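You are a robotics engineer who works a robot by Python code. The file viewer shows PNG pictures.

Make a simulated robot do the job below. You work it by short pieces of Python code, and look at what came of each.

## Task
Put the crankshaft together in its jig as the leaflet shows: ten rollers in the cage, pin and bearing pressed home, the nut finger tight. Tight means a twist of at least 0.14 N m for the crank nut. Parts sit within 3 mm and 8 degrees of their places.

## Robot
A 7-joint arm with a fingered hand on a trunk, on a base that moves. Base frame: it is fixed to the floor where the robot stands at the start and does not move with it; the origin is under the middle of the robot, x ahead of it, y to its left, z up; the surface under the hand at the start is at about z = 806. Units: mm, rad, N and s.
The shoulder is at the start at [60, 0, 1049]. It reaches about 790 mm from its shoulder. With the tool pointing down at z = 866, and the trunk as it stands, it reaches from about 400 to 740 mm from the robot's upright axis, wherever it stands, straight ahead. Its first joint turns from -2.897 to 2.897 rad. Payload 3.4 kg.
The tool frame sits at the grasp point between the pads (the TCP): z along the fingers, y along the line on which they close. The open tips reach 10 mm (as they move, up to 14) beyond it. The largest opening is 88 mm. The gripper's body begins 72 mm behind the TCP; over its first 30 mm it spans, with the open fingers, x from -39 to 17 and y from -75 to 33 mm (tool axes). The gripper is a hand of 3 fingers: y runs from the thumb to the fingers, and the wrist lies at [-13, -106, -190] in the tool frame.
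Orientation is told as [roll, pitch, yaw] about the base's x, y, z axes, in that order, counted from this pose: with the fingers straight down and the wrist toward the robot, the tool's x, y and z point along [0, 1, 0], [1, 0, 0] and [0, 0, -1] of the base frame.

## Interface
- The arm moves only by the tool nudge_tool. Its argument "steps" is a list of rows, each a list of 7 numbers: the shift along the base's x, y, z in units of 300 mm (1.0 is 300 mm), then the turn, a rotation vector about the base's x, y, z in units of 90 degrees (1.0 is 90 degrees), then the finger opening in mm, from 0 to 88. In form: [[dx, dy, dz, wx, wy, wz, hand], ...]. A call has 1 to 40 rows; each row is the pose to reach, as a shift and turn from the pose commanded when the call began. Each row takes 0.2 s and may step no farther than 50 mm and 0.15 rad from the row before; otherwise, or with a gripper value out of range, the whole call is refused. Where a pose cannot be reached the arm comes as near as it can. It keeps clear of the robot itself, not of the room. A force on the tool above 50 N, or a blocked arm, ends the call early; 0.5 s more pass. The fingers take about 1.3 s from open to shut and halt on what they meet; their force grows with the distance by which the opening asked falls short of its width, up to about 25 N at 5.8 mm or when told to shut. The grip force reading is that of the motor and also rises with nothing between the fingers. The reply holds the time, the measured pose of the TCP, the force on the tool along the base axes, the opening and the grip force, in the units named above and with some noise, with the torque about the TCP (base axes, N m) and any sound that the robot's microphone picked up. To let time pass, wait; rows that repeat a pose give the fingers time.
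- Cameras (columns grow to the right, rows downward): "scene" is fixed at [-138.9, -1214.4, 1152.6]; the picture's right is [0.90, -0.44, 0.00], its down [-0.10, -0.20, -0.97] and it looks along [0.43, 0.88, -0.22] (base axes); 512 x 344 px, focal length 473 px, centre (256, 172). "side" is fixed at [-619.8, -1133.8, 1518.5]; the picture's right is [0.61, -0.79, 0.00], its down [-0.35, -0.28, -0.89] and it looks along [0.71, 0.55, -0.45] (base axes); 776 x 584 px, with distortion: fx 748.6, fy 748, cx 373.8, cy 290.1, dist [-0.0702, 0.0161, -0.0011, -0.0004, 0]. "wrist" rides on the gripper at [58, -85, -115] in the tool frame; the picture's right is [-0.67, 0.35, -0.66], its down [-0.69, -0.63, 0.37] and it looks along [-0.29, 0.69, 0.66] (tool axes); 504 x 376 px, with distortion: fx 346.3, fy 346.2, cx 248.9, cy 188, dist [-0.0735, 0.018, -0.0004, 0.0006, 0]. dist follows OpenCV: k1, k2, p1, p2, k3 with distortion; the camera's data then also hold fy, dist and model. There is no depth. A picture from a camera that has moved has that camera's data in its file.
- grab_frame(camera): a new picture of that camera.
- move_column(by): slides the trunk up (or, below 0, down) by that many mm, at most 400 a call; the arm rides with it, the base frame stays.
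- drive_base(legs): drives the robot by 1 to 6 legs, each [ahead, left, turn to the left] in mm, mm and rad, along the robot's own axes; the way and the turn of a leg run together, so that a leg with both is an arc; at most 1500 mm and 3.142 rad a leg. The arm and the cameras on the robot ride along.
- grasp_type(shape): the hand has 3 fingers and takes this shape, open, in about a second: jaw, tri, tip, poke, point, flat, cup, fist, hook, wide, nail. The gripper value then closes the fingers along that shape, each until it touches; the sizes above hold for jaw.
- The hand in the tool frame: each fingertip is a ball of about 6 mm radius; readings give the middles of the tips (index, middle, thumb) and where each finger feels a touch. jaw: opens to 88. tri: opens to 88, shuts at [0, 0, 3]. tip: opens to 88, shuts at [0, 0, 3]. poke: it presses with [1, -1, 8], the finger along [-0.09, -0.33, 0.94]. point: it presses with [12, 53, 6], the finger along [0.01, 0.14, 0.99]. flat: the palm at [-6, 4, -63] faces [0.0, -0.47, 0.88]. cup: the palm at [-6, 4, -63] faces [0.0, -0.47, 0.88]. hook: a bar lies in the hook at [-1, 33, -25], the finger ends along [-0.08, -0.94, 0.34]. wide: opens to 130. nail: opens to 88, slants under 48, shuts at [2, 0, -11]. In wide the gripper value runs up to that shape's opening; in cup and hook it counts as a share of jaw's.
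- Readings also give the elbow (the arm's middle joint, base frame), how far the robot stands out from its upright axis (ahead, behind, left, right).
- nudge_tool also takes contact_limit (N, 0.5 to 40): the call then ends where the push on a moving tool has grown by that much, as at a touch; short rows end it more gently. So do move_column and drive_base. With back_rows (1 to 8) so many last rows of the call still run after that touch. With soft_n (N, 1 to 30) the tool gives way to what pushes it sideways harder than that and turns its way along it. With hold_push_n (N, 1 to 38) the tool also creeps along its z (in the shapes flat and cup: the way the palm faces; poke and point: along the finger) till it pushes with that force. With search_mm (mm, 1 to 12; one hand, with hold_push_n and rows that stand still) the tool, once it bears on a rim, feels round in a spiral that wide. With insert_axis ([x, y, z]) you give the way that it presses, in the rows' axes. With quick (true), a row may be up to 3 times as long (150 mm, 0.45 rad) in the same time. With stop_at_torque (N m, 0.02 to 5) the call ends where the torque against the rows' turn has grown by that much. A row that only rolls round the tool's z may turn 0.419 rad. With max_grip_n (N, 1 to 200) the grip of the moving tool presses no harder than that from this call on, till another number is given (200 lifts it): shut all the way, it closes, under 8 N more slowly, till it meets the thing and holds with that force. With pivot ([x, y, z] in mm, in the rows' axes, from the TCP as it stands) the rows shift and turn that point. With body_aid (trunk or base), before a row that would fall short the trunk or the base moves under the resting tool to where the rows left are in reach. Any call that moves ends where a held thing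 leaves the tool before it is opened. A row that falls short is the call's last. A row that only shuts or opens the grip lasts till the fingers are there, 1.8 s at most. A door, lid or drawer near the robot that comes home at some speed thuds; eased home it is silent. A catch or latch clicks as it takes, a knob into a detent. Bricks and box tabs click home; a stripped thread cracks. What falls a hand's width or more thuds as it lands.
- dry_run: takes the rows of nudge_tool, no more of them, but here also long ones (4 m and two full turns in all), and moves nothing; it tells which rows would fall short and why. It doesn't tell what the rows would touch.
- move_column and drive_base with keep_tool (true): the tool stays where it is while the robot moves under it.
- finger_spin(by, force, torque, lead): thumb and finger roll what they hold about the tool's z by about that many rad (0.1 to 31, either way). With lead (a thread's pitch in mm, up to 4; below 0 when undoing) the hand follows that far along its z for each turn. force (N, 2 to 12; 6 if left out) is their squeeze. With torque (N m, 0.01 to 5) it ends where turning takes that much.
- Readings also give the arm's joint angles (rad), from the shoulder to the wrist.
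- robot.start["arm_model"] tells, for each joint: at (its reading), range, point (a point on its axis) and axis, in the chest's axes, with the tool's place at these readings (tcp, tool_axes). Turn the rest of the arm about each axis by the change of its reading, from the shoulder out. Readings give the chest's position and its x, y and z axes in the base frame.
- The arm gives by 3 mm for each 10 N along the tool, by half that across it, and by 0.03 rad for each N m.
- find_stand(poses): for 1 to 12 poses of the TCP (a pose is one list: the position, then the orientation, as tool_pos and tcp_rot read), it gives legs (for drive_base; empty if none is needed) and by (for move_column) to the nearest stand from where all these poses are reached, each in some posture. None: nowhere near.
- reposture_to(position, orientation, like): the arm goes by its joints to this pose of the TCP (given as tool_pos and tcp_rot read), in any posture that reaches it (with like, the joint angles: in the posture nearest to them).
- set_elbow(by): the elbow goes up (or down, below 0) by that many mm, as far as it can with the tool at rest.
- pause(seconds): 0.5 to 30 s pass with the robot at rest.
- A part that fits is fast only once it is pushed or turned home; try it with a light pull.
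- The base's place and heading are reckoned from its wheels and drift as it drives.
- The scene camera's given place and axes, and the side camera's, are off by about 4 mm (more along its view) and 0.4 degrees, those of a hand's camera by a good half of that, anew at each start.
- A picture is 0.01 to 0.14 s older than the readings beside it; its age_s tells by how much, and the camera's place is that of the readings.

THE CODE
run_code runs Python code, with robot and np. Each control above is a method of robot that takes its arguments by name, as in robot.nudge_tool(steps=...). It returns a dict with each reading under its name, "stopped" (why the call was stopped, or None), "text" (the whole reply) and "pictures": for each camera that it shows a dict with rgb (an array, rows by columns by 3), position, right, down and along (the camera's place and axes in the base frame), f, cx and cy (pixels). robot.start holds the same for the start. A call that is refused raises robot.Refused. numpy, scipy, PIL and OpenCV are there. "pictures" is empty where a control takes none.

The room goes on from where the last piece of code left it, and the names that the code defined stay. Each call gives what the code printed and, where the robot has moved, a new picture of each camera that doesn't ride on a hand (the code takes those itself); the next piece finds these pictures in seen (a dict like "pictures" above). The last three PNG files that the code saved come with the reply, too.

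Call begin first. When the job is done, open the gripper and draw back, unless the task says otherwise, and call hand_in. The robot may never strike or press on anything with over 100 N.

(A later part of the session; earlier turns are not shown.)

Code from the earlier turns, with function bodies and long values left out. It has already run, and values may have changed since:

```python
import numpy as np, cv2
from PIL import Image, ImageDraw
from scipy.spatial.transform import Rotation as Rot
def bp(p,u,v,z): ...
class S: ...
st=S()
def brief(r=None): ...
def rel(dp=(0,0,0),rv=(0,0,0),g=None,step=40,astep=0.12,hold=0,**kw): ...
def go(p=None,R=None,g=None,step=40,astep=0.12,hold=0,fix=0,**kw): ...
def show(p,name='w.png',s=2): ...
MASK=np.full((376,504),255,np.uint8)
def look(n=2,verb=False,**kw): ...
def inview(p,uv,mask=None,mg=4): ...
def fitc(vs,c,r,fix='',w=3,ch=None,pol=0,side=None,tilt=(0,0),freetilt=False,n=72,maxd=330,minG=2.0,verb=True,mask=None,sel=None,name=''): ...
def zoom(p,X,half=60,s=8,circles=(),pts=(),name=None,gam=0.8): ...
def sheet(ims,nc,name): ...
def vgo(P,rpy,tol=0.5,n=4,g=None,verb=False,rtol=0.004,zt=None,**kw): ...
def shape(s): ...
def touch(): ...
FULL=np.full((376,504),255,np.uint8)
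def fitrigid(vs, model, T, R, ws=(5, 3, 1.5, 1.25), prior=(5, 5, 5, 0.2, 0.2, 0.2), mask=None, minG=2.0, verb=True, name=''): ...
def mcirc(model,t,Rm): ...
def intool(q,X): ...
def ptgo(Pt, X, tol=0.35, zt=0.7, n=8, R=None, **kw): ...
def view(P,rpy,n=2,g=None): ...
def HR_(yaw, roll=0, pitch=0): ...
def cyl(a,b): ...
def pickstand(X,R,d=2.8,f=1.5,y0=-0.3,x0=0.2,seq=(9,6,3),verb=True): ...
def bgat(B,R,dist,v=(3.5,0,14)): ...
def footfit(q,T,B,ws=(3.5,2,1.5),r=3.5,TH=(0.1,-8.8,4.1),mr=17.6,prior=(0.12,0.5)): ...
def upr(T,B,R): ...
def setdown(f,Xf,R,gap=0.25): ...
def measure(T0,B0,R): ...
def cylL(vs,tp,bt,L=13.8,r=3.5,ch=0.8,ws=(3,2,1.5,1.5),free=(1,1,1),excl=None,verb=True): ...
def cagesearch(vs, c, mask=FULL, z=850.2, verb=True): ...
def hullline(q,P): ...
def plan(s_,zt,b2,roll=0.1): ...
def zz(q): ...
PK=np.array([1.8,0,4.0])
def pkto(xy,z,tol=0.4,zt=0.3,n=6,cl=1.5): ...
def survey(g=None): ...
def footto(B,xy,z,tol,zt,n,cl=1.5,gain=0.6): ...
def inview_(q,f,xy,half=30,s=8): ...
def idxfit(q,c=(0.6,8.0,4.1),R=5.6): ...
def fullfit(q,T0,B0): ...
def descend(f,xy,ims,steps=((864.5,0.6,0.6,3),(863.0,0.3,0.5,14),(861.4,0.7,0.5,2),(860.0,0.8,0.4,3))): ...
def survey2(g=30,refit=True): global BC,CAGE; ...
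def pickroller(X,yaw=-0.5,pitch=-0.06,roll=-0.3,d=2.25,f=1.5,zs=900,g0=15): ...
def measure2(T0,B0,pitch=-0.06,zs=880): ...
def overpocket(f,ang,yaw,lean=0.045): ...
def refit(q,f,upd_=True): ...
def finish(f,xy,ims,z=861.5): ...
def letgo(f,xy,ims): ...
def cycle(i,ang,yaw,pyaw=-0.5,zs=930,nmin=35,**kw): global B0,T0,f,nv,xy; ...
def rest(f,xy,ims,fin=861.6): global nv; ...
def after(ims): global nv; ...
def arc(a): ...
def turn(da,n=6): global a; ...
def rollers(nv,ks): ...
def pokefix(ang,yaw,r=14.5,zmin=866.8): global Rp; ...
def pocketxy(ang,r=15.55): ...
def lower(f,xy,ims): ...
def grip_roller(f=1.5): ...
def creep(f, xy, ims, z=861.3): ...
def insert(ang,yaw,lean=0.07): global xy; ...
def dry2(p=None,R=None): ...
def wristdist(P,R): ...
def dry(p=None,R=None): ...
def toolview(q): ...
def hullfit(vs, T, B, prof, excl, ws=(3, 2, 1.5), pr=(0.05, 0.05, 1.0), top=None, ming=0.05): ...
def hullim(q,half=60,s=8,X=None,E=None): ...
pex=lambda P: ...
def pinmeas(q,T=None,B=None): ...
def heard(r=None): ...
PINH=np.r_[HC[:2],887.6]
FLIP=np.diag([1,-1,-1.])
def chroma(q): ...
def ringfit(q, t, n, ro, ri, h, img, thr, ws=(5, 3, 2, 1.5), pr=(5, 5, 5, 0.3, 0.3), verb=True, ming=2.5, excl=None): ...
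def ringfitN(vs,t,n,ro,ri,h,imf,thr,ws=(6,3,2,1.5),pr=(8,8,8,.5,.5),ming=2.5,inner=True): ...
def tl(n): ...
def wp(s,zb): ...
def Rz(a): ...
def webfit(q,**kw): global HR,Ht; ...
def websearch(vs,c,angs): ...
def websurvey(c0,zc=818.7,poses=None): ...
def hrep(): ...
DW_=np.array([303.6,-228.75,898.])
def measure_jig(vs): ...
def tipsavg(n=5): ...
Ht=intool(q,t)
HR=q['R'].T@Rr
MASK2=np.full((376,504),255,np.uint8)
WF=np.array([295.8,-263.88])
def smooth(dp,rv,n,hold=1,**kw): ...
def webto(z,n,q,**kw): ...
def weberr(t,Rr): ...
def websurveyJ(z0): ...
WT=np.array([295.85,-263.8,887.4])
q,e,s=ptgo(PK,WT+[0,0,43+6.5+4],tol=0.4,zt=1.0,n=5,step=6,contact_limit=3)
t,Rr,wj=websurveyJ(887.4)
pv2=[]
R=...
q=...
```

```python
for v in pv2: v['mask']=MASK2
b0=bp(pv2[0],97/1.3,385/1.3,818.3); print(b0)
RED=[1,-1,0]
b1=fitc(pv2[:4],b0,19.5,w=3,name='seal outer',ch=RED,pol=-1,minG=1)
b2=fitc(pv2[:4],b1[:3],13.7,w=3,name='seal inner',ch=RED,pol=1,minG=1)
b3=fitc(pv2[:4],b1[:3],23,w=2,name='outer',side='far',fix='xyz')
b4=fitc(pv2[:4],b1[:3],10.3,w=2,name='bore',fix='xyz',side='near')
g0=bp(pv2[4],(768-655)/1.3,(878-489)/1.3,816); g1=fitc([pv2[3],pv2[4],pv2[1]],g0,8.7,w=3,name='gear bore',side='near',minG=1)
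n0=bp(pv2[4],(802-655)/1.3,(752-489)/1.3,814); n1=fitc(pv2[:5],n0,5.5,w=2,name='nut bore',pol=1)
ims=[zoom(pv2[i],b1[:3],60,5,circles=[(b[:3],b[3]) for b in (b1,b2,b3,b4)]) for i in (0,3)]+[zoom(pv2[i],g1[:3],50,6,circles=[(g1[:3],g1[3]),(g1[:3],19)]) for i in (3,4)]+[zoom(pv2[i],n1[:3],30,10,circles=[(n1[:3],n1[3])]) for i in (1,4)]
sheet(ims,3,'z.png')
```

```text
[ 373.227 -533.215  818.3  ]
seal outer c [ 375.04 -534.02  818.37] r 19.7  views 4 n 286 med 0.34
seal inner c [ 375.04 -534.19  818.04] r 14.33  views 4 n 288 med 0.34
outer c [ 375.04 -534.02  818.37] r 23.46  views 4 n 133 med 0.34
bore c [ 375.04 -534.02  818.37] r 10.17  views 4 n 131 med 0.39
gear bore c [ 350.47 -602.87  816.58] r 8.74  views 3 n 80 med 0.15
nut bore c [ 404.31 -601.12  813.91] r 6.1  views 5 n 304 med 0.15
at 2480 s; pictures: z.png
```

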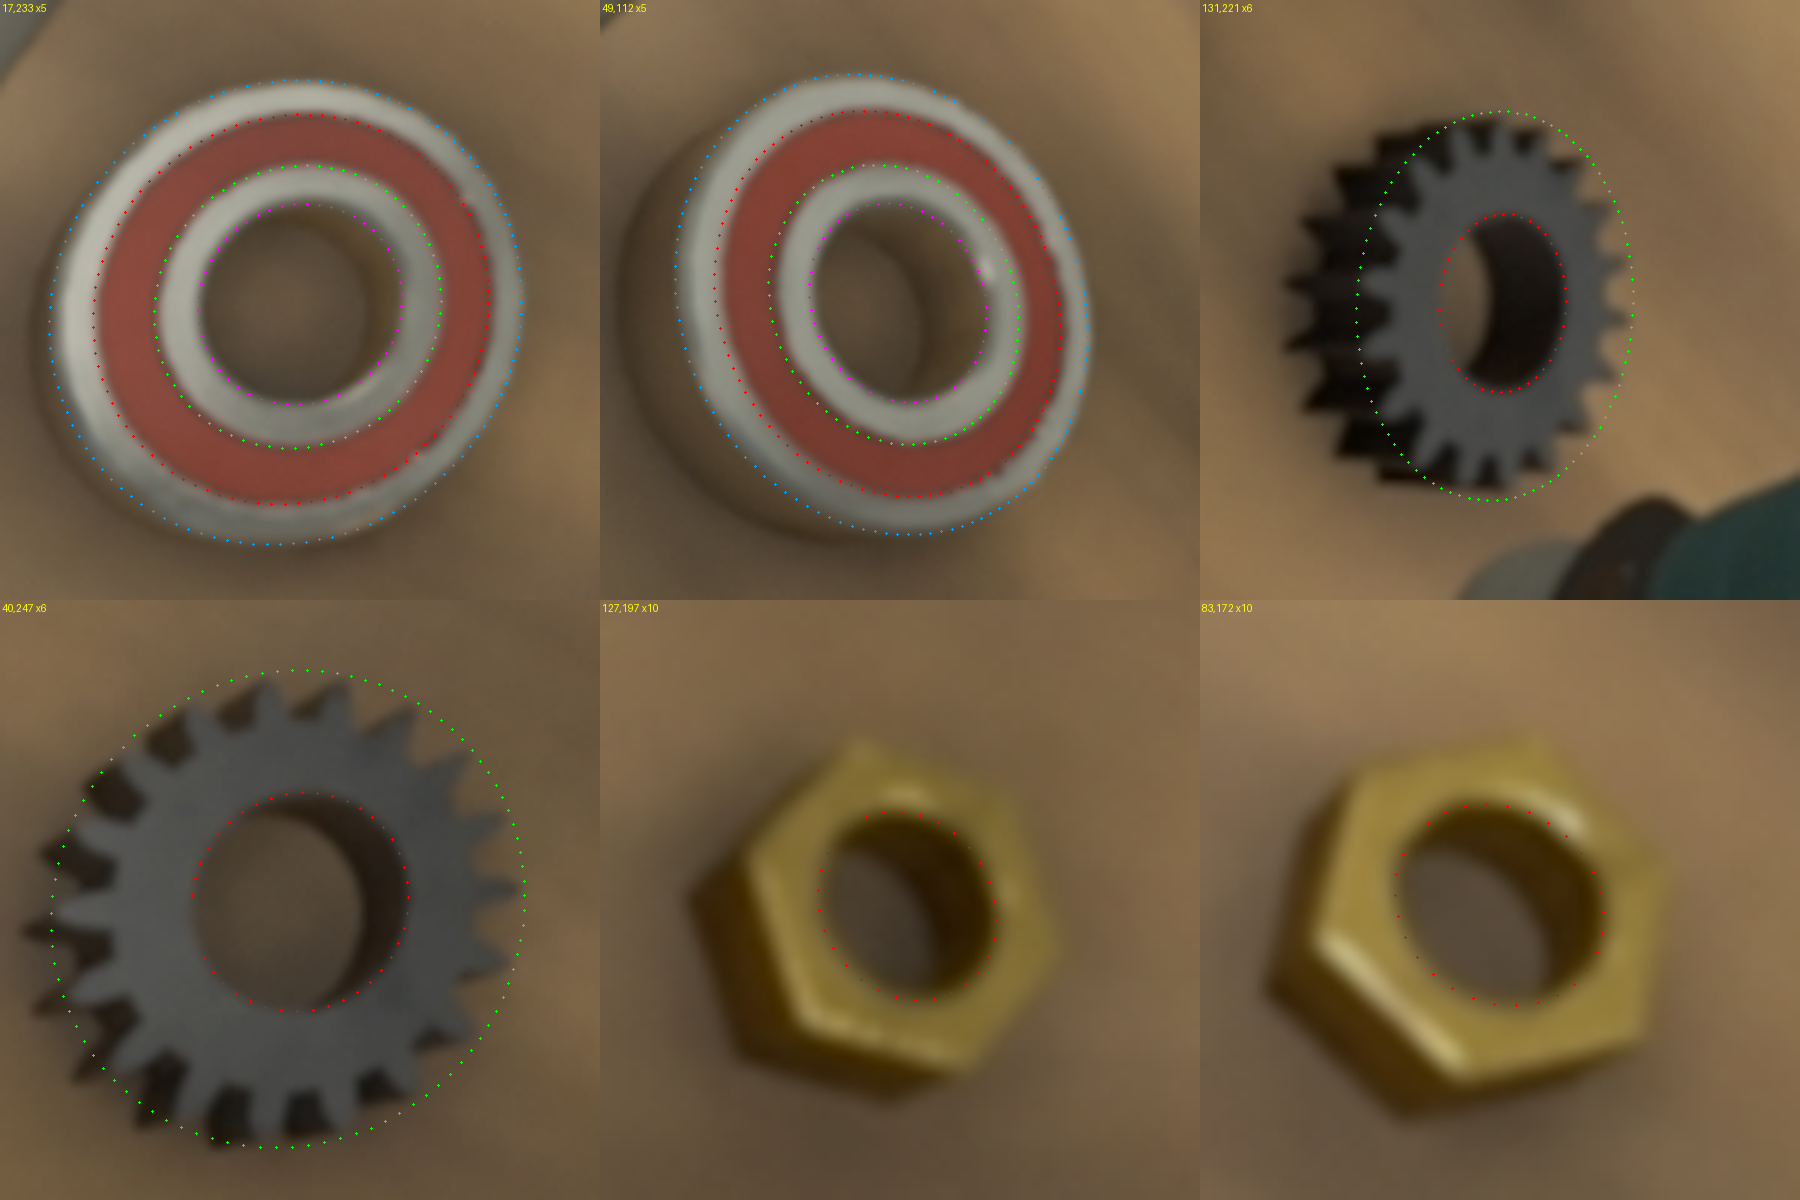

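```python
BRG=np.array([375.05,-534.05,818.3]); GEAR=np.array([350.5,-602.9,816.4]); NUT=np.array([404.3,-601.1,814.1])
BM=[((0,0,0),19.7,-1,RED,None),((0,0,-0.2),14.3,1,RED,None),((0,0,0),10.2,1,None,'far')]
R=HR_(-0.3,0,0); PB=np.array([0.3,0.3,-1.8])
go([360,-560,900],R,step=20,hold=1)
q=vgo(BRG+[0,0,25]-R@PB,R,tol=0.8,n=2,rtol=0.008,step=12)
q,e,s=ptgo(PB,BRG+[0,0,0.3],tol=0.5,zt=0.5,n=5,step=4,contact_limit=2.5); print(e,s,q['n'],q['sd'])
def partfit(model,q,mask,**kw):
    global Ht,HR
    t,Rr=fitrigid([q],model,q['P']+q['R']@Ht,q['R']@HR,mask=mask,minG=1.0,**kw); Ht,HR=q['R'].T@(t-q['P']),q['R'].T@Rr; return t,Rr
MASKB=np.full((376,504),255,np.uint8); cv2.fillPoly(MASKB,[np.array([(178,300),(176,325),(215,350),(240,376),(504,376),(504,150),(345,112),(280,140),(228,190),(228,208),(250,228),(268,232),(262,255),(232,278),(200,282)])],0)
rel(g=52,hold=2,max_grip_n=9); r=rel(g=30,hold=4); brief(); touch()
q=look(n=2); Ht=intool(q,BRG); HR=FLIP.copy(); print(Ht); t,Rr=partfit(BM,q,MASKB); hrep()
ims=[zoom(q,t,80,5,circles=mcirc(BM,t,Rr))]
r=smooth((0,0,14),(0,0,0),6,hold=2); q=look(n=2); t,Rr=partfit(BM,q,MASKB); hrep(); touch()
ims.append(zoom(q,t,80,5,circles=mcirc(BM,t,Rr))); sheet(ims,2,'z.png')
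```

```text
at [ 375.25 -534.45  841.05] rpy [-0.005 -0.004 -0.303] err [-0.58  0.2   0.45] n 46 sd [0.16 0.15 0.22]
[-0.144  0.252  0.338] None 49 [0.173 0.113 0.217]
t 2490.9 pos [375.3, -535.0, 816.7] rot [-0.004, -0.003, -0.303] F [-0.08, 0.17, -0.01] T [-0.02, -0.02, 0.0] gap 40.8 gf 8.5 stop: None
    touch: [[5.9, 23.1, 3.0], [-5.7, 23.5, 3.1], [0.1, -22.7, 2.6]] | joints allow a turn about the tool's z of: [1.745, -1.396]
    ['touch: [[5.9, 23.1, 3.0], [-5.7, 23.5, 3.1], [0.1, -22.7, 2.6]]'] [[7.1, 25.8, 2.8], [-6.8, 26.8, 3.3], [-0.2, -26.6, 1.7]]
[ 0.589 -0.343 -2.194]
 T [ 374.66 -534.14  818.8 ] rot [-0.036 -0.083  0.911] n 73 med 0.19
   in hand [ 0.38 -0.69 -2.69] rot [-0.07  -0.061] ang 20.43 [-0.08, 0.17, -0.01] [-0.02, -0.02, 0.0] 40.8 8.5
 T [ 375.22 -533.88  832.18] rot [ 0.014 -0.132  0.431] n 62 med 0.2
   in hand [ 0.3  -0.51 -2.45] rot [-0.102 -0.086] ang 48.02 [-0.11, -0.14, -1.14] [0.02, 0.03, -0.01] 40.7 8.6
    ['touch: [[5.5, 23.0, 3.2], [-6.1, 23.5, 3.0], [-0.6, -23.2, 2.3]]'] [[7.1, 25.8, 2.8], [-6.8, 26.8, 3.3], [-0.2, -26.6, 1.7]]
at 2493 s; pictures: scene, side, z.png
```

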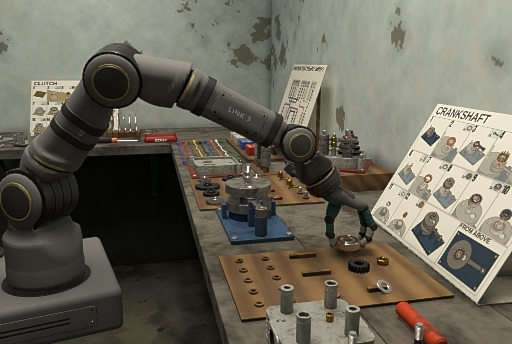

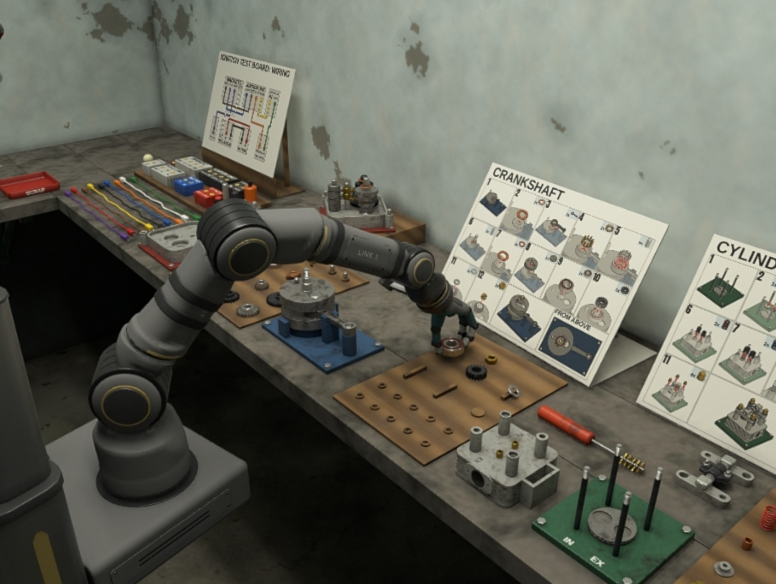

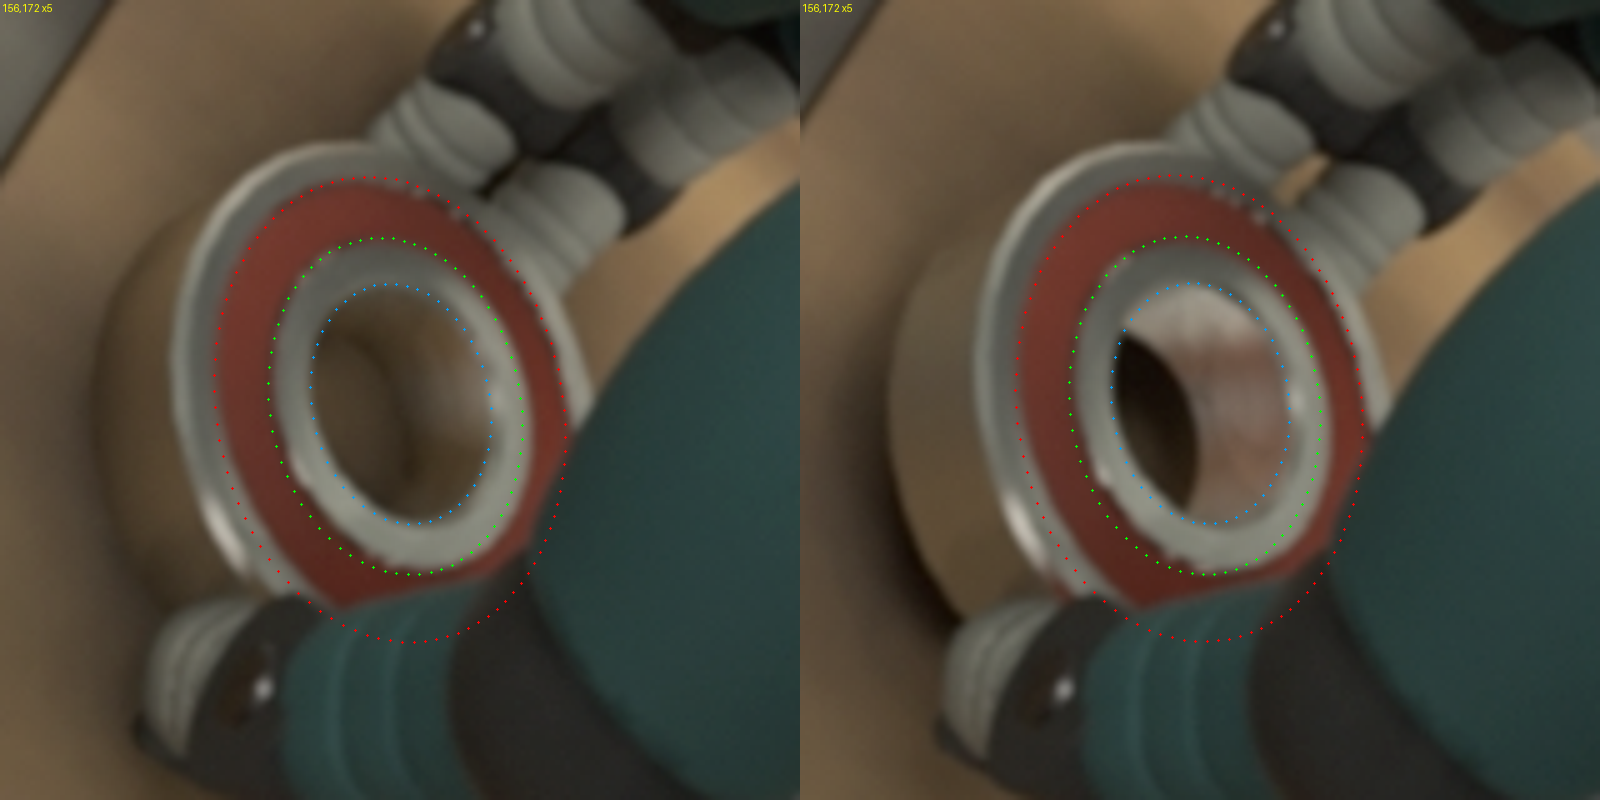

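```python
def redness(q):
    a=q['rgb'].astype(float); return (a[...,0]-a[...,1])/(a.sum(2)+30)*300
def bfit(q,pr=(2,2,2,.1,.1)):
    tv=toolview(q); return ringfit(tv,[0.35,-0.3,-2.1],[0,0,-1],19.7,14.3,0,redness(q),25,ws=(3,2,1.5),pr=pr,ming=2,excl=lambda uv:~inview(q,uv,MASKB))
qref=q; bfit(q); bfit(q,(2,2,.02,.002,.002))
SHX=np.array([294.95,-263.8])
def sgo(P,R,v=9,**kw):
    P=np.array(P,float); tx=dry(P,R); assert tx.startswith('every'),tx
    rv=Rot.from_matrix(R@st.R.T).as_rotvec(); n=int(np.clip(max(np.linalg.norm(P-st.p)/v,np.linalg.norm(rv)/0.05),4,38)); return smooth(P-st.p,rv,n,hold=1,**kw)
sgo([365,-500,920],R); sgo([300,-290,962],R)
q=look(n=2); print(q['n']); bfit(q); c,n=bfit(q,(2,2,.02,.002,.002)); touch()
zoom(q,q['P']+[0,0,-15],110,4,circles=[(np.r_[SHX,930.6],5),(q['P']+q['R']@c,19.7)],name='z.png')
```

```text
ring [-0.46  0.89 -1.74] n [ 0.022  0.007 -1.   ] N 95 med 0.16
ring [-0.32  0.59 -2.1 ] n [ 0.017  0.008 -1.   ] N 95 med 0.16
150
ring [-0.    0.13 -2.66] n [ 0.003  0.021 -1.   ] N 98 med 0.15
ring [-0.22  0.57 -2.1 ] n [ 0.003  0.015 -1.   ] N 98 med 0.16
    ['touch: [[5.8, 22.9, 2.3], [-6.1, 23.5, 3.3], [-0.7, -23.0, 1.7]]'] [[7.1, 25.8, 2.8], [-6.8, 26.8, 3.3], [-0.2, -26.6, 1.7]]
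at 2502 s; pictures: scene, side, z.png
```

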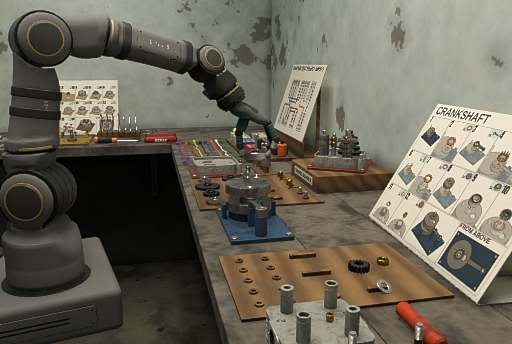

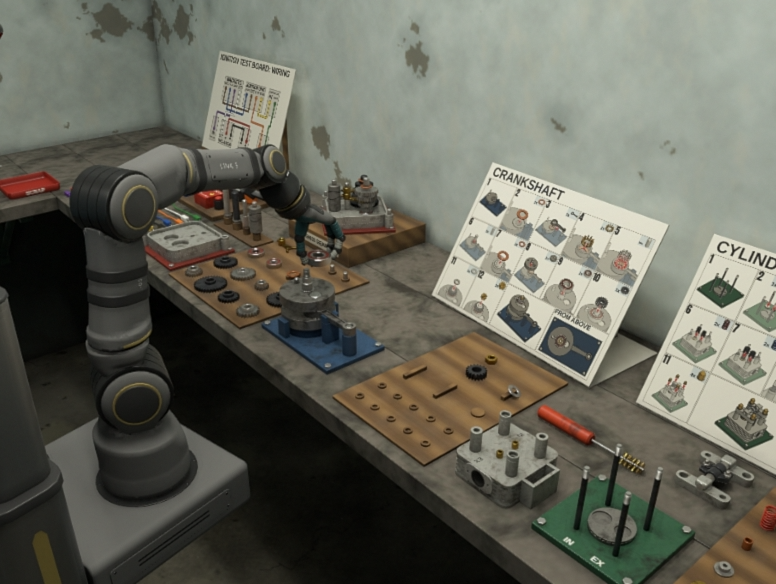

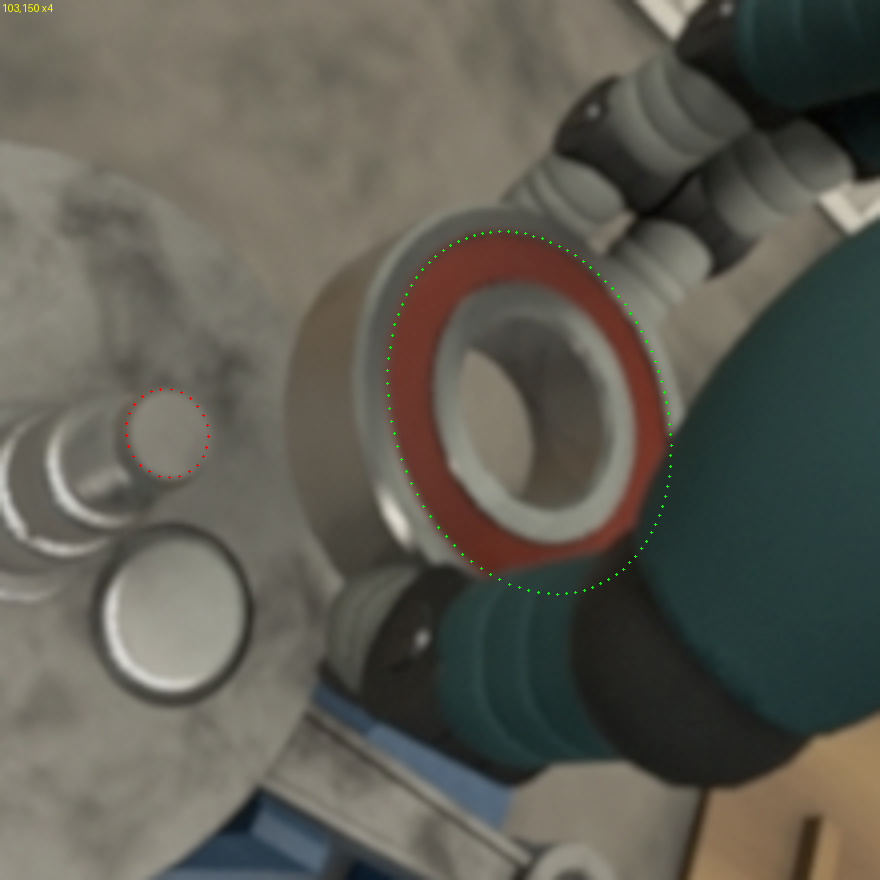

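```python
PB=np.array([0.1,0.1,-2.1])
q=vgo(np.r_[SHX,952]-R@PB,R,tol=0.8,n=2,rtol=0.006,step=8)
for z in (938,922,919,915,911,907,904):
    q,e,s=ptgo(PB,np.r_[SHX+[0.1,0],z],tol=0.5 if z<925 else 1.0,zt=1.0,n=3 if z>916 else 1,contact_limit=4,step=2 if z<920 else 4)
    print(z,e.round(2),s,q['n'],st.r.get('mean force',st.r['ft_force']),st.r['finger_gap'],heard()); bfit(q)
    if s: break
touch(); zoom(q,q['P']+[0,0,-5],110,4,circles=[(np.r_[SHX,930.6],5)],name='z.png')
```

```text
at [ 294.78 -262.46  949.94] rpy [ 0.001  0.001 -0.296] err [ 0.05 -1.41 -0.04] n 126 sd [0.11 0.12 0.26]
938 [ 0.35 -0.11 -0.85] None 151 [0.4, -0.4, -1.2] 40.4 []
ring [ 0.31 -0.76 -2.82] n [ 0.022  0.008 -1.   ] N 100 med 0.17
922 [-0.61  0.24  0.49] None 154 [-0.5, -0.1, -1.0] 40.4 []
ring [ 0.3  -0.76 -2.77] n [ 0.02   0.009 -1.   ] N 100 med 0.21
919 [-0.06 -0.18  0.9 ] None 141 [0.1, 0.0, -1.0] 40.4 []
ring [ 0.06 -0.18 -1.79] n [ 0. -0. -1.] N 86 med 0.16
915 [ 0.26 -1.34 -1.44] None 148 [1.4, -0.6, 0.0] 40.6 []
ring [ 0.11 -0.41 -2.34] n [ 0.016 -0.006 -1.   ] N 84 med 0.15
911 [0.05 0.29 0.77] None 166 [2.1, 1.5, -0.4] 40.6 []
ring [-0.35  0.46 -1.61] n [ 0.003 -0.002 -1.   ] N 84 med 0.15
907 [-0.36  0.55  0.41] None 148 [0.6, 0.4, -1.0] 40.6 []
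ring [ 0.1   0.23 -1.53] n [ 0.006 -0.003 -1.   ] N 85 med 0.11
904 [-0.11 -0.03 -0.02] None 155 [1.0, -1.0, 0.2] 40.6 []
ring [ 0.12  0.37 -1.33] n [-0.007  0.    -1.   ] N 83 med 0.12
    ['touch: [[5.7, 22.0, 4.0], [-5.9, 21.9, 2.9], [-0.1, -22.6, 3.1]]'] [[7.1, 25.8, 2.8], [-6.8, 26.8, 3.3], [1.0, -27.9, 3.0]]
at 2514 s; pictures: scene, side, z.png
```

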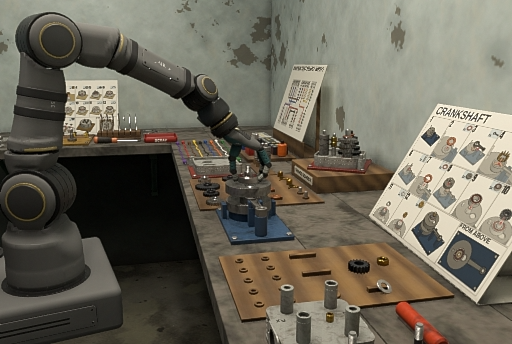

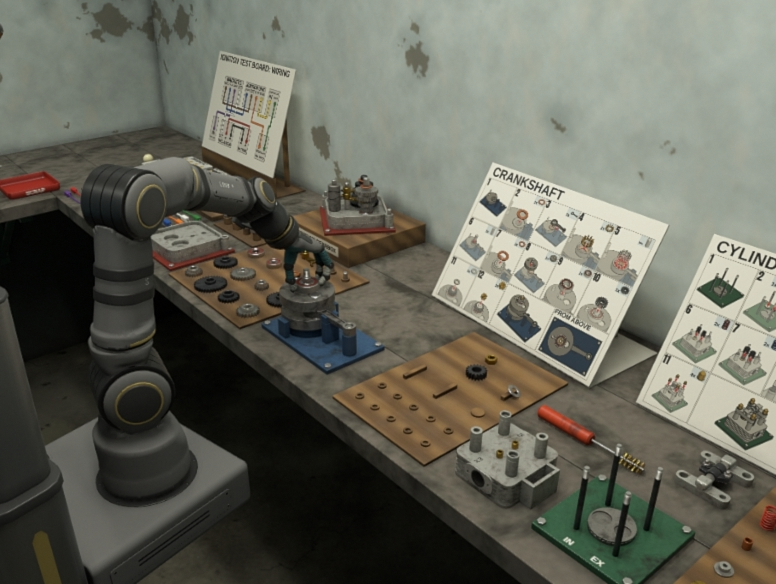

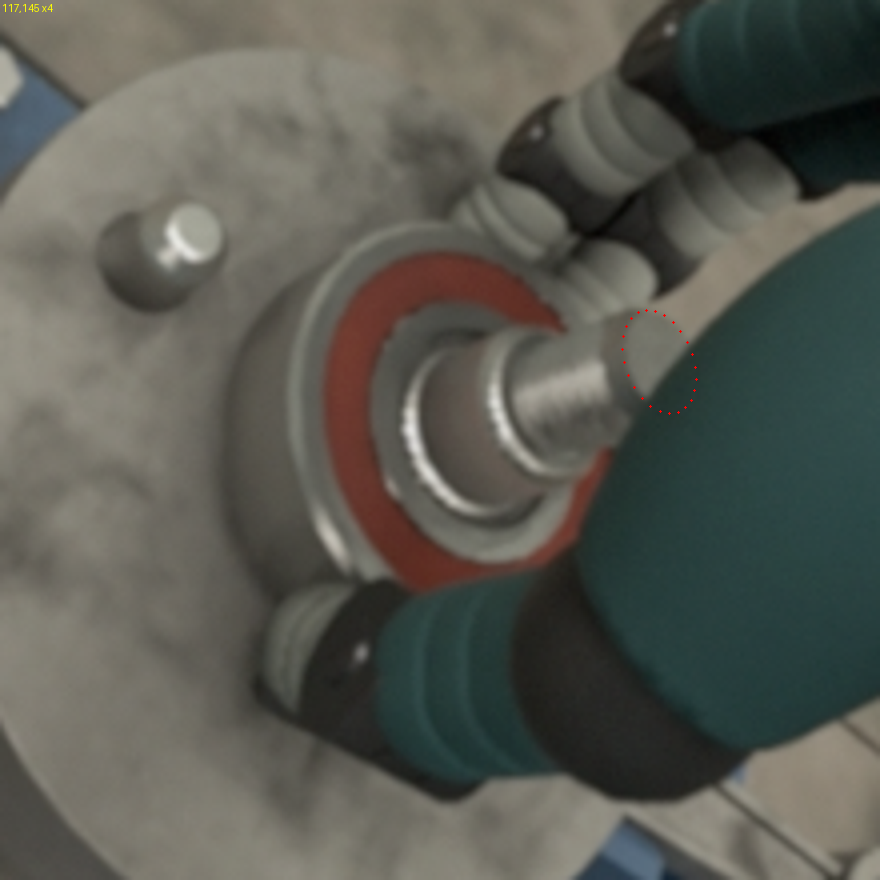

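```python
rel(g=52,hold=3); rel((0,0,17),step=4,hold=1); rel(g=22,hold=3,max_grip_n=200); touch()
PF=np.array([0.3,0.3,4.1])
q,e,s=ptgo(PF,np.r_[SHX,913.],tol=0.5,zt=0.8,n=4,step=2,contact_limit=3); print(e,s)
for i in range(12):
    r=rel((0,0,-2),step=1,hold=2); q=look(n=1); F=r.get('mean force',r['ft_force'])
    print(i,'balls',(q['P']+q['R']@PF).round(1),'F',F,r['fingertips'],r['stopped'],heard())
    if F[2]>33 or r['stopped']: break
touch(); zoom(q,q['P']+[0,0,-5],110,4,name='z.png')
```

```text
[] [[7.2, 17.3, 2.7], [-7.0, 17.1, 3.1], [-0.4, -17.7, 2.4]]
[-0.317 -0.077 -0.217] None
0 balls [ 295.1 -262.9  911.5] F [-0.09, -0.21, 0.56] [[7.2, 17.3, 2.7], [-7.0, 17.1, 3.1], [-0.4, -17.7, 2.4]] None []
1 balls [ 295.7 -262.7  910.9] F [-0.58, -0.28, 4.6] [[7.2, 15.8, 2.7], [-7.0, 17.1, 3.1], [-0.4, -16.6, 2.5]] None ['heard: snap']
2 balls [ 295.8 -262.6  911.4] F [-0.61, -0.58, 11.91] [[6.6, 16.6, 3.1], [-7.0, 17.1, 3.1], [0.5, -18.0, 2.5]] None []
3 balls [ 295.9 -262.9  911.3] F [-0.73, -0.16, 13.89] [[6.6, 16.6, 3.1], [-7.0, 17.1, 3.1], [-0.8, -18.2, 2.1]] None []
4 balls [ 295.6 -263.   910.9] F [-0.29, 0.26, 15.21] [[6.6, 16.6, 3.1], [-7.0, 17.1, 3.1], [-0.8, -18.2, 2.1]] None []
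5 balls [ 295.7 -263.   911.3] F [-1.2, -0.12, 22.78] [[6.6, 16.6, 3.1], [-7.0, 17.1, 3.1], [-0.1, -18.7, 2.9]] None []
6 balls [ 295.6 -262.9  911.2] F [-0.87, -1.38, 27.25] [[6.6, 16.6, 3.1], [-7.0, 17.1, 3.1], [-0.1, -18.7, 2.9]] None []
7 balls [ 295.3 -262.6  910.8] F [0.2, 0.22, 30.86] [[7.3, 16.5, 3.3], [-7.0, 17.1, 3.1], [0.1, -17.8, 1.9]] None []
8 balls [ 297.6 -264.8  908.2] F [3.63, -2.79, 24.17] [[6.4, 13.8, 2.5], [-7.7, 13.3, 0.9], [-0.2, -10.3, 1.2]] None []
9 balls [ 298.4 -263.   910.2] F [-0.13, -0.41, 6.8] [[6.8, 16.2, 3.3], [-7.2, 16.2, 3.4], [-0.1, -17.7, 1.5]] None []
10 balls [ 297.8 -263.   910.3] F [-1.4, -0.44, 14.12] [[6.8, 16.2, 3.3], [-7.2, 16.2, 3.4], [-0.1, -17.7, 1.5]] None []
11 balls [ 299.1 -263.5  909.4] F [-2.23, -1.51, 16.09] [[6.8, 16.2, 3.3], [-7.6, 14.3, 1.9], [0.8, -15.1, 1.1]] None []
    ['touch: [[7.7, 16.3, 8.7], [-7.5, 13.4, 9.3], [0.4, -15.9, 8.0]]'] [[6.8, 16.2, 3.3], [-7.6, 14.3, 1.9], [0.8, -15.1, 1.1]]
at 2537 s; pictures: scene, side, z.png
```

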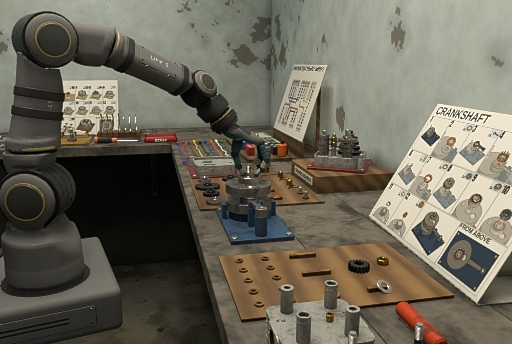

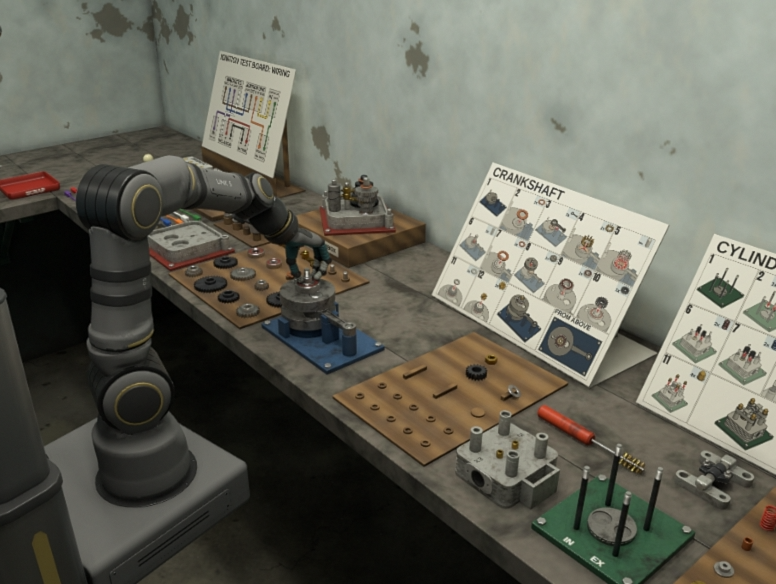

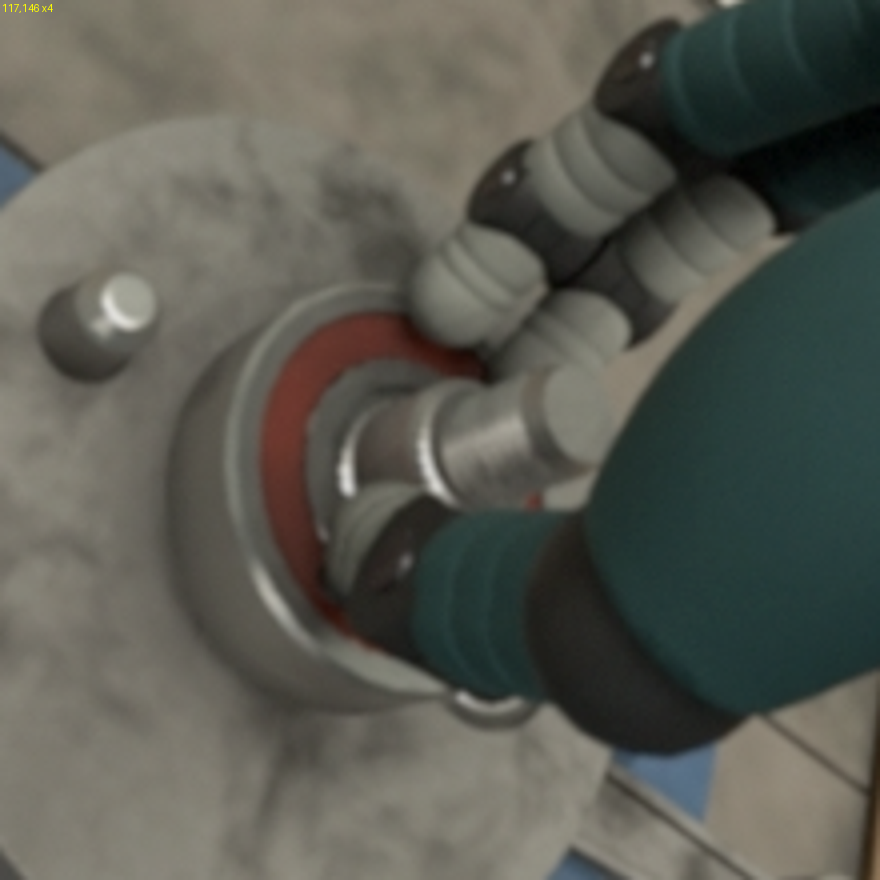

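```python
rel((0,0,8),step=2,hold=1); rel((0,0,10),g=34,step=4,hold=1); rel((0,0,35),step=10,hold=1); brief()
t,Rr,wj=websurveyJ(887.4)
SH=fitc(wj,np.r_[SHX,930.7],5,w=2,name='shaft top',mask=MASK)
for v in wj: v['mask']=MASK
bc,bn=ringfitN(wj,np.r_[SHX,903.4],[0,0,1],19.7,14.3,0,redness,25,ws=(3,2,1.5),ming=2)
print('on the board:'); ringfitN(pv2[:4],BRG,[0,0,1],19.7,14.3,0,redness,33,ws=(3,2,1.5),ming=2)
sheet([zoom(q,np.r_[SHX,903],75,4,circles=[(bc,19.7),(SH[:3],5)]) for q in wj],3,'z.png')
```

```text
t 2542.6 pos [295.4, -263.5, 958.9] rot [0.01, -0.029, -0.307] F [0.5, -0.1, -0.4] T [0.0, 0.03, 0.01] gap 35.0 gf 0.1 stop: None
    joints allow a turn about the tool's z of: [1.571, -2.618]
121 [0.1  0.15 0.24]
207 [0.15 0.1  0.28]
130 [0.12 0.13 0.23]
 T [ 296.39 -264.3   887.15] rot [ 0.001  0.011 -1.768] n 573 med 0.23
shaft top c [ 296.3  -264.58  930.57] r 5.02  views 3 n 209 med 0.15
ring [ 296.36 -264.34  903.49] n [ 0.003 -0.015  1.   ] tilt 0.9 N 444 med 0.26
on the board:
ring [ 375.38 -534.53  818.37] n [ 0.008 -0.018  1.   ] tilt 1.1 N 676 med 0.29
at 2548 s; pictures: scene, side, z.png
```

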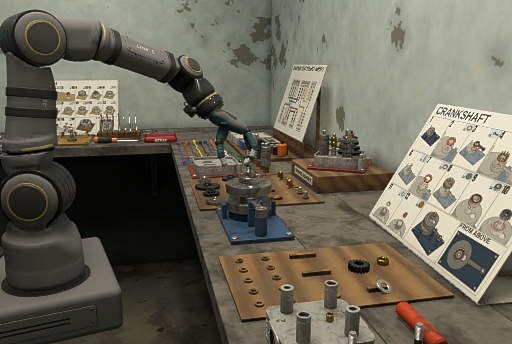

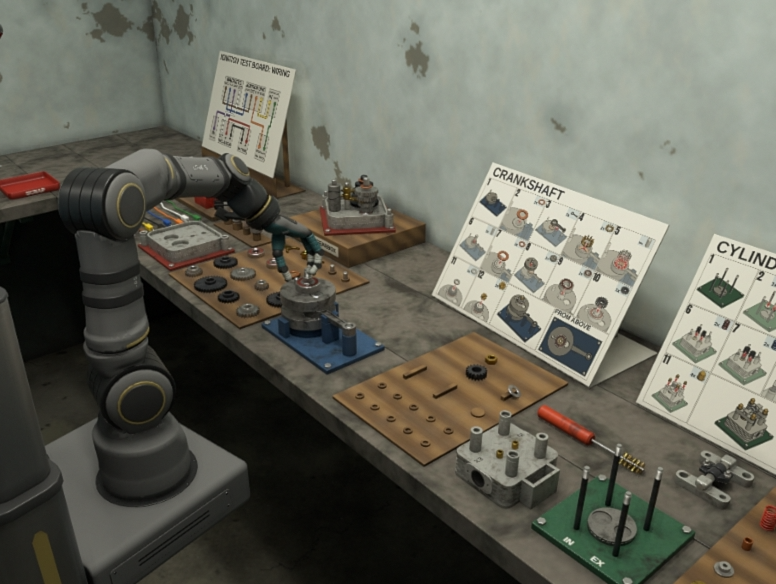

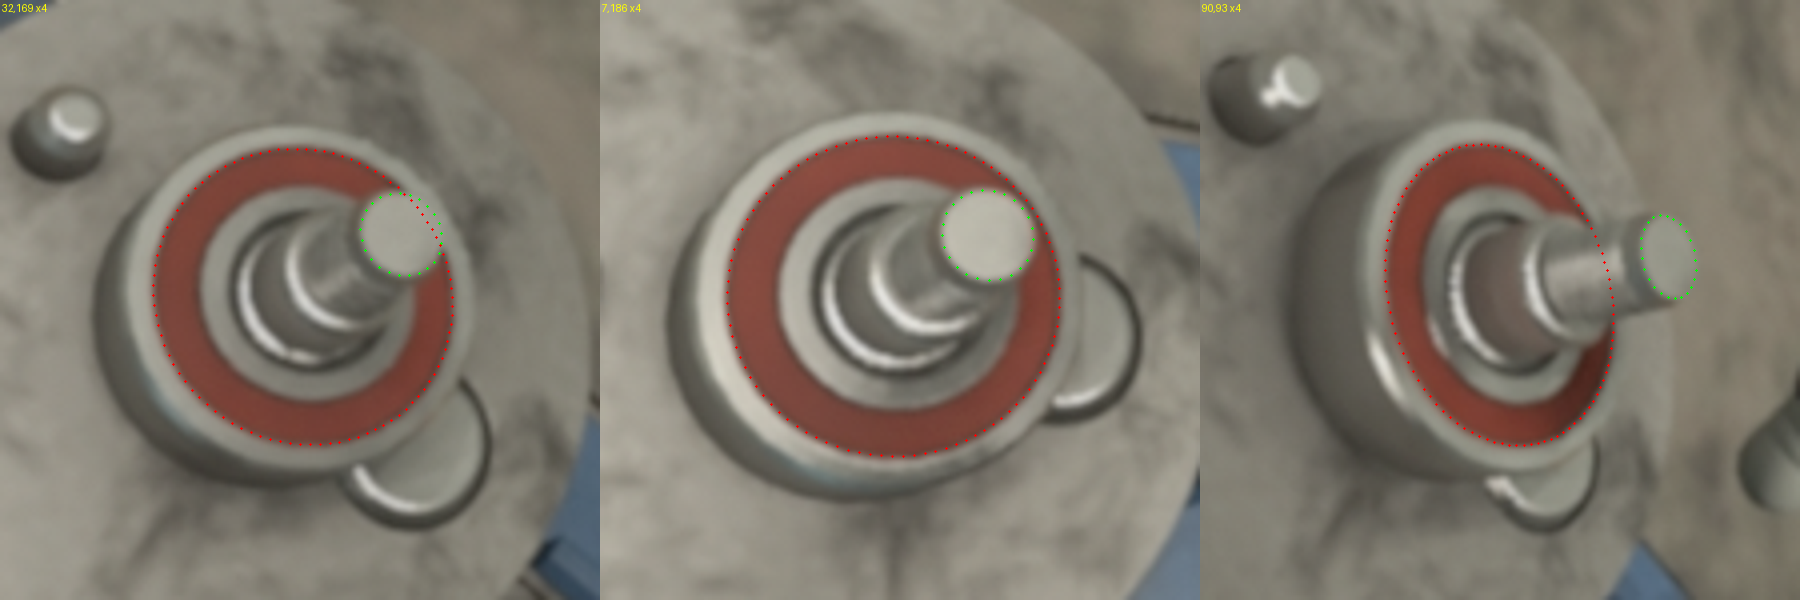

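```python
SHX=np.array([296.3,-264.5]); R=HR_(-0.3,0,0)
sgo([300,-330,965],R,v=25); sgo([340,-560,930],R,v=25); rel(g=50,hold=1)
q=view([350,-630,880],R,n=3); g1=fitc([q],GEAR,8.74,fix='zr',w=2,name='gear bore',minG=1,mask=MASK2)
PG=np.array([0.3,0.3,-0.3])
q=vgo(GEAR+[0,0,22]-R@PG,R,tol=0.8,n=2,rtol=0.008,step=12)
q,e,s=ptgo(PG,GEAR+[0,0,0.3],tol=0.5,zt=0.5,n=5,step=4,contact_limit=2.5); print(e,s,q['n'],q['sd'])
q0=look(n=3); G0=intool(q0,GEAR); print(G0)
rel(g=41,hold=2,max_grip_n=6); r=rel(g=20,hold=4); brief(); touch()
q1=look(n=2)
r=smooth((0,0,14),(0,0,0),6,hold=2); q=look(n=2); brief(); touch()
sheet([zoom(toolview(v),G0,60,5,circles=[(G0,8.74),(G0,18.2)]) for v in (q0,q1,q)],3,'z.png')
```

```text
gear bore c [ 350.43 -603.02  816.4 ] r 8.74  views 1 n 72 med 0.11
at [ 350.34 -603.16  836.93] rpy [-0.003 -0.007 -0.297] err [-0.22  0.06  1.17] n 46 sd [0.13 0.12 0.19]
[-1.018 -0.288  0.573] None 45 [0.184 0.142 0.216]
[-0.368 -0.572 -0.62 ]
t 2563.4 pos [349.5, -602.9, 816.7] rot [-0.006, -0.004, -0.298] F [-0.12, 0.18, 0.28] T [0.03, -0.02, 0.02] gap 31.8 gf 6.2 stop: None
    touch: [[6.0, 17.2, 2.9], [-7.1, 17.5, 2.9], [-0.1, -18.0, 1.7]] | joints allow a turn about the tool's z of: [1.745, -1.222]
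    ['touch: [[6.0, 17.2, 2.9], [-7.1, 17.5, 2.9], [-0.1, -18.0, 1.7]]'] [[8.6, 20.9, 3.2], [-6.8, 22.1, 3.2], [0.1, -22.3, 2.7]]
t 2565.1 pos [350.3, -603.1, 830.8] rot [-0.004, -0.004, -0.298] F [0.01, 0.21, -0.77] T [0.0, -0.02, -0.01] gap 31.8 gf 6.4 stop: None
    touch: [[6.6, 17.3, 2.4], [-5.7, 18.6, 2.2], [0.7, -18.1, 2.7]] | joints allow a turn about the tool's z of: [1.745, -1.047]
    ['touch: [[6.6, 17.3, 2.4], [-5.7, 18.6, 2.2], [0.7, -18.1, 2.7]]'] [[8.6, 20.9, 3.2], [-6.8, 22.1, 3.2], [0.0, -22.7, 1.6]]
at 2565 s; pictures: scene, side, z.png
```

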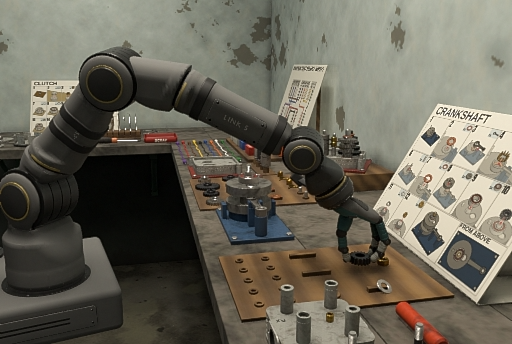

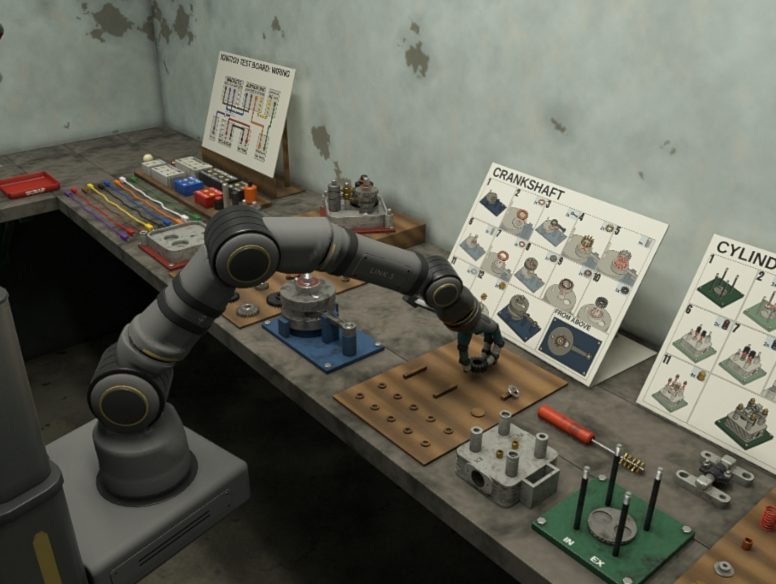

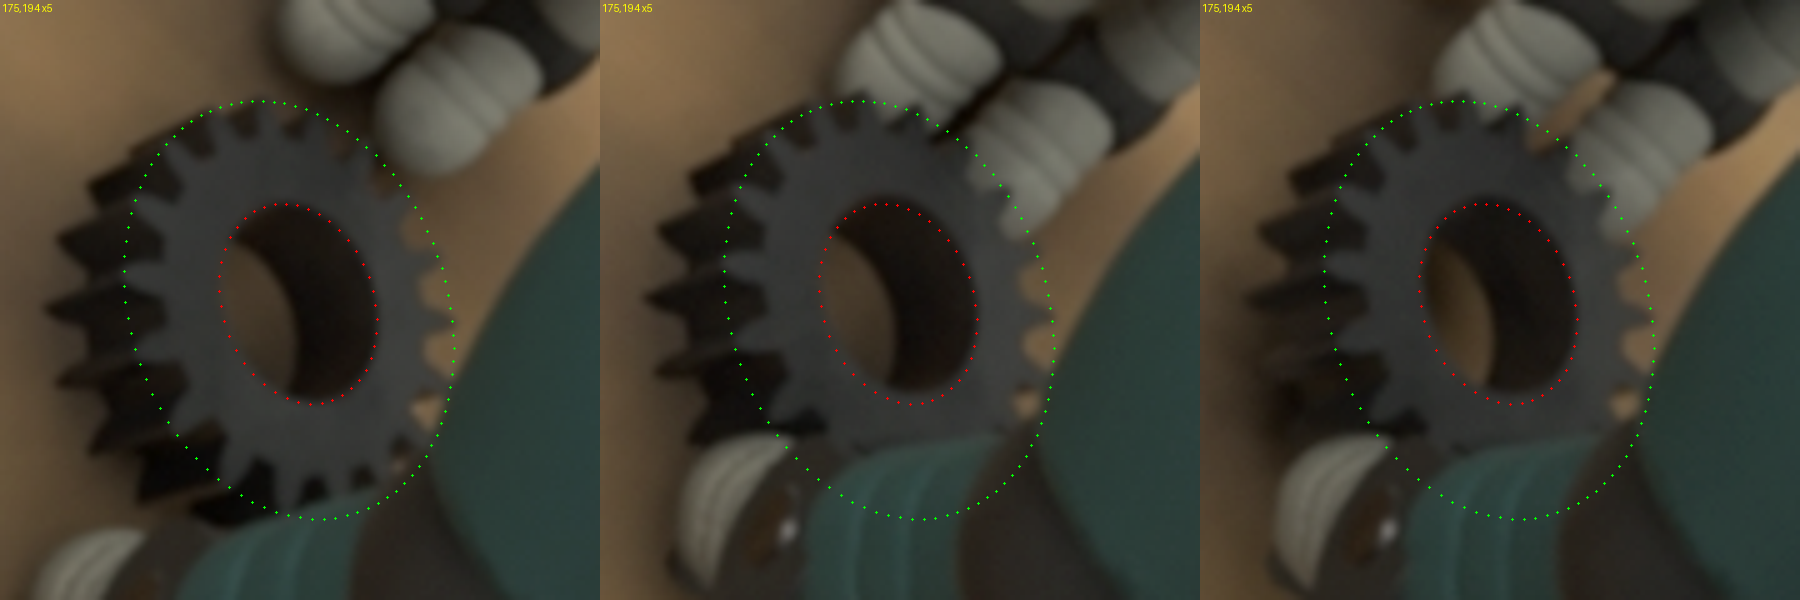

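```python
def gfit(q,c): return fitc([dict(toolview(q),mask=FULL)],c,8.74,fix='zr',w=2.5,name='  bore',minG=0.8)[:3]
a=gfit(q0,G0); b=gfit(q1,G0); c=gfit(q,G0); PG=G0+(c-a); print(PG)
sgo([340,-540,920],R); sgo([298,-285,962],R)
q=look(n=2); c=gfit(q,c); PG=G0+(c-a); print(PG,q['n'])
q=vgo(np.r_[SHX,950]-R@PG,R,tol=0.8,n=2,rtol=0.006,step=8)
for z in (945,936,929,925,921,917.5,915.7):
    q,e,s=ptgo(PG,np.r_[SHX,z],tol=0.5 if 927<z<930 else 0.9,zt=1.0,n=3 if z>926 else 1,contact_limit=3,step=1.5 if z<930 else 3)
    print(z,e.round(2),s,q['n'],st.r.get('mean force',st.r['ft_force']),st.r['finger_gap'],heard()); gfit(q,c)
    if s: break
touch(); zoom(q,q['P']+[0,0,-5],90,5,circles=[(np.r_[SHX,930.6],5),(np.r_[SHX,915.5],8.74)],name='z.png')
```

```text
bore c [-0.43 -0.32 -0.62] r 8.74  views 1 n 72 med 0.1
  bore c [-0.06  0.29 -0.62] r 8.74  views 1 n 72 med 0.1
  bore c [-0.11  0.21 -0.62] r 8.74  views 1 n 72 med 0.23
[-0.053 -0.039 -0.62 ]
  bore c [ 0.09 -0.3  -0.62] r 8.74  views 1 n 71 med 0.09
[ 0.148 -0.557 -0.62 ] 139
at [ 296.9  -264.37  949.39] rpy [ 0.003 -0.001 -0.299] err [-0.11 -0.44 -0.01] n 130 sd [0.09 0.09 0.22]
945 [-0.06 -0.42  0.23] None 141 [-0.8, 0.4, -1.0] 30.7 []
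  bore c [-0.28 -0.06 -0.62] r 8.74  views 1 n 71 med 0.18
936 [-0.71  0.24 -0.12] None 141 [0.4, 0.7, -0.2] 30.7 []
  bore c [-0.24 -0.1  -0.62] r 8.74  views 1 n 70 med 0.11
929 [-0.22 -0.37  0.24] None 148 [0.4, 0.5, -1.0] 30.4 []
  bore c [-0.32  0.01 -0.62] r 8.74  views 1 n 67 med 0.26
925 [ 0.19  0.39 -0.5 ] None 155 [0.0, -0.1, 0.7] 31.7 []
  bore c [-0.57  0.34 -0.62] r 8.74  views 1 n 65 med 0.24
921 [-0.03 -0.21  0.44] None 139 [-1.6, 1.2, -0.6] 31.6 []
  bore c [-0.43  0.1  -0.62] r 8.74  views 1 n 62 med 0.35
917.5 [-0.08 -0.21  0.18] None 138 [-0.3, 0.9, 0.3] 31.6 []
  bore c [-0.09 -0.4  -0.62] r 8.74  views 1 n 52 med 0.24
915.7 [ 0.02  0.15 -0.2 ] None 150 [0.0, 1.6, 0.5] 31.6 []
  bore c [-0.08 -0.37 -0.62] r 8.74  views 1 n 43 med 0.31
    ['touch: [[4.1, 16.4, 3.0], [-6.4, 16.8, 2.6], [0.4, -18.5, 2.0]]'] [[6.4, 20.5, 2.6], [-6.8, 22.1, 3.2], [-0.4, -23.0, 1.1]]
at 2583 s; pictures: scene, side, z.png
```

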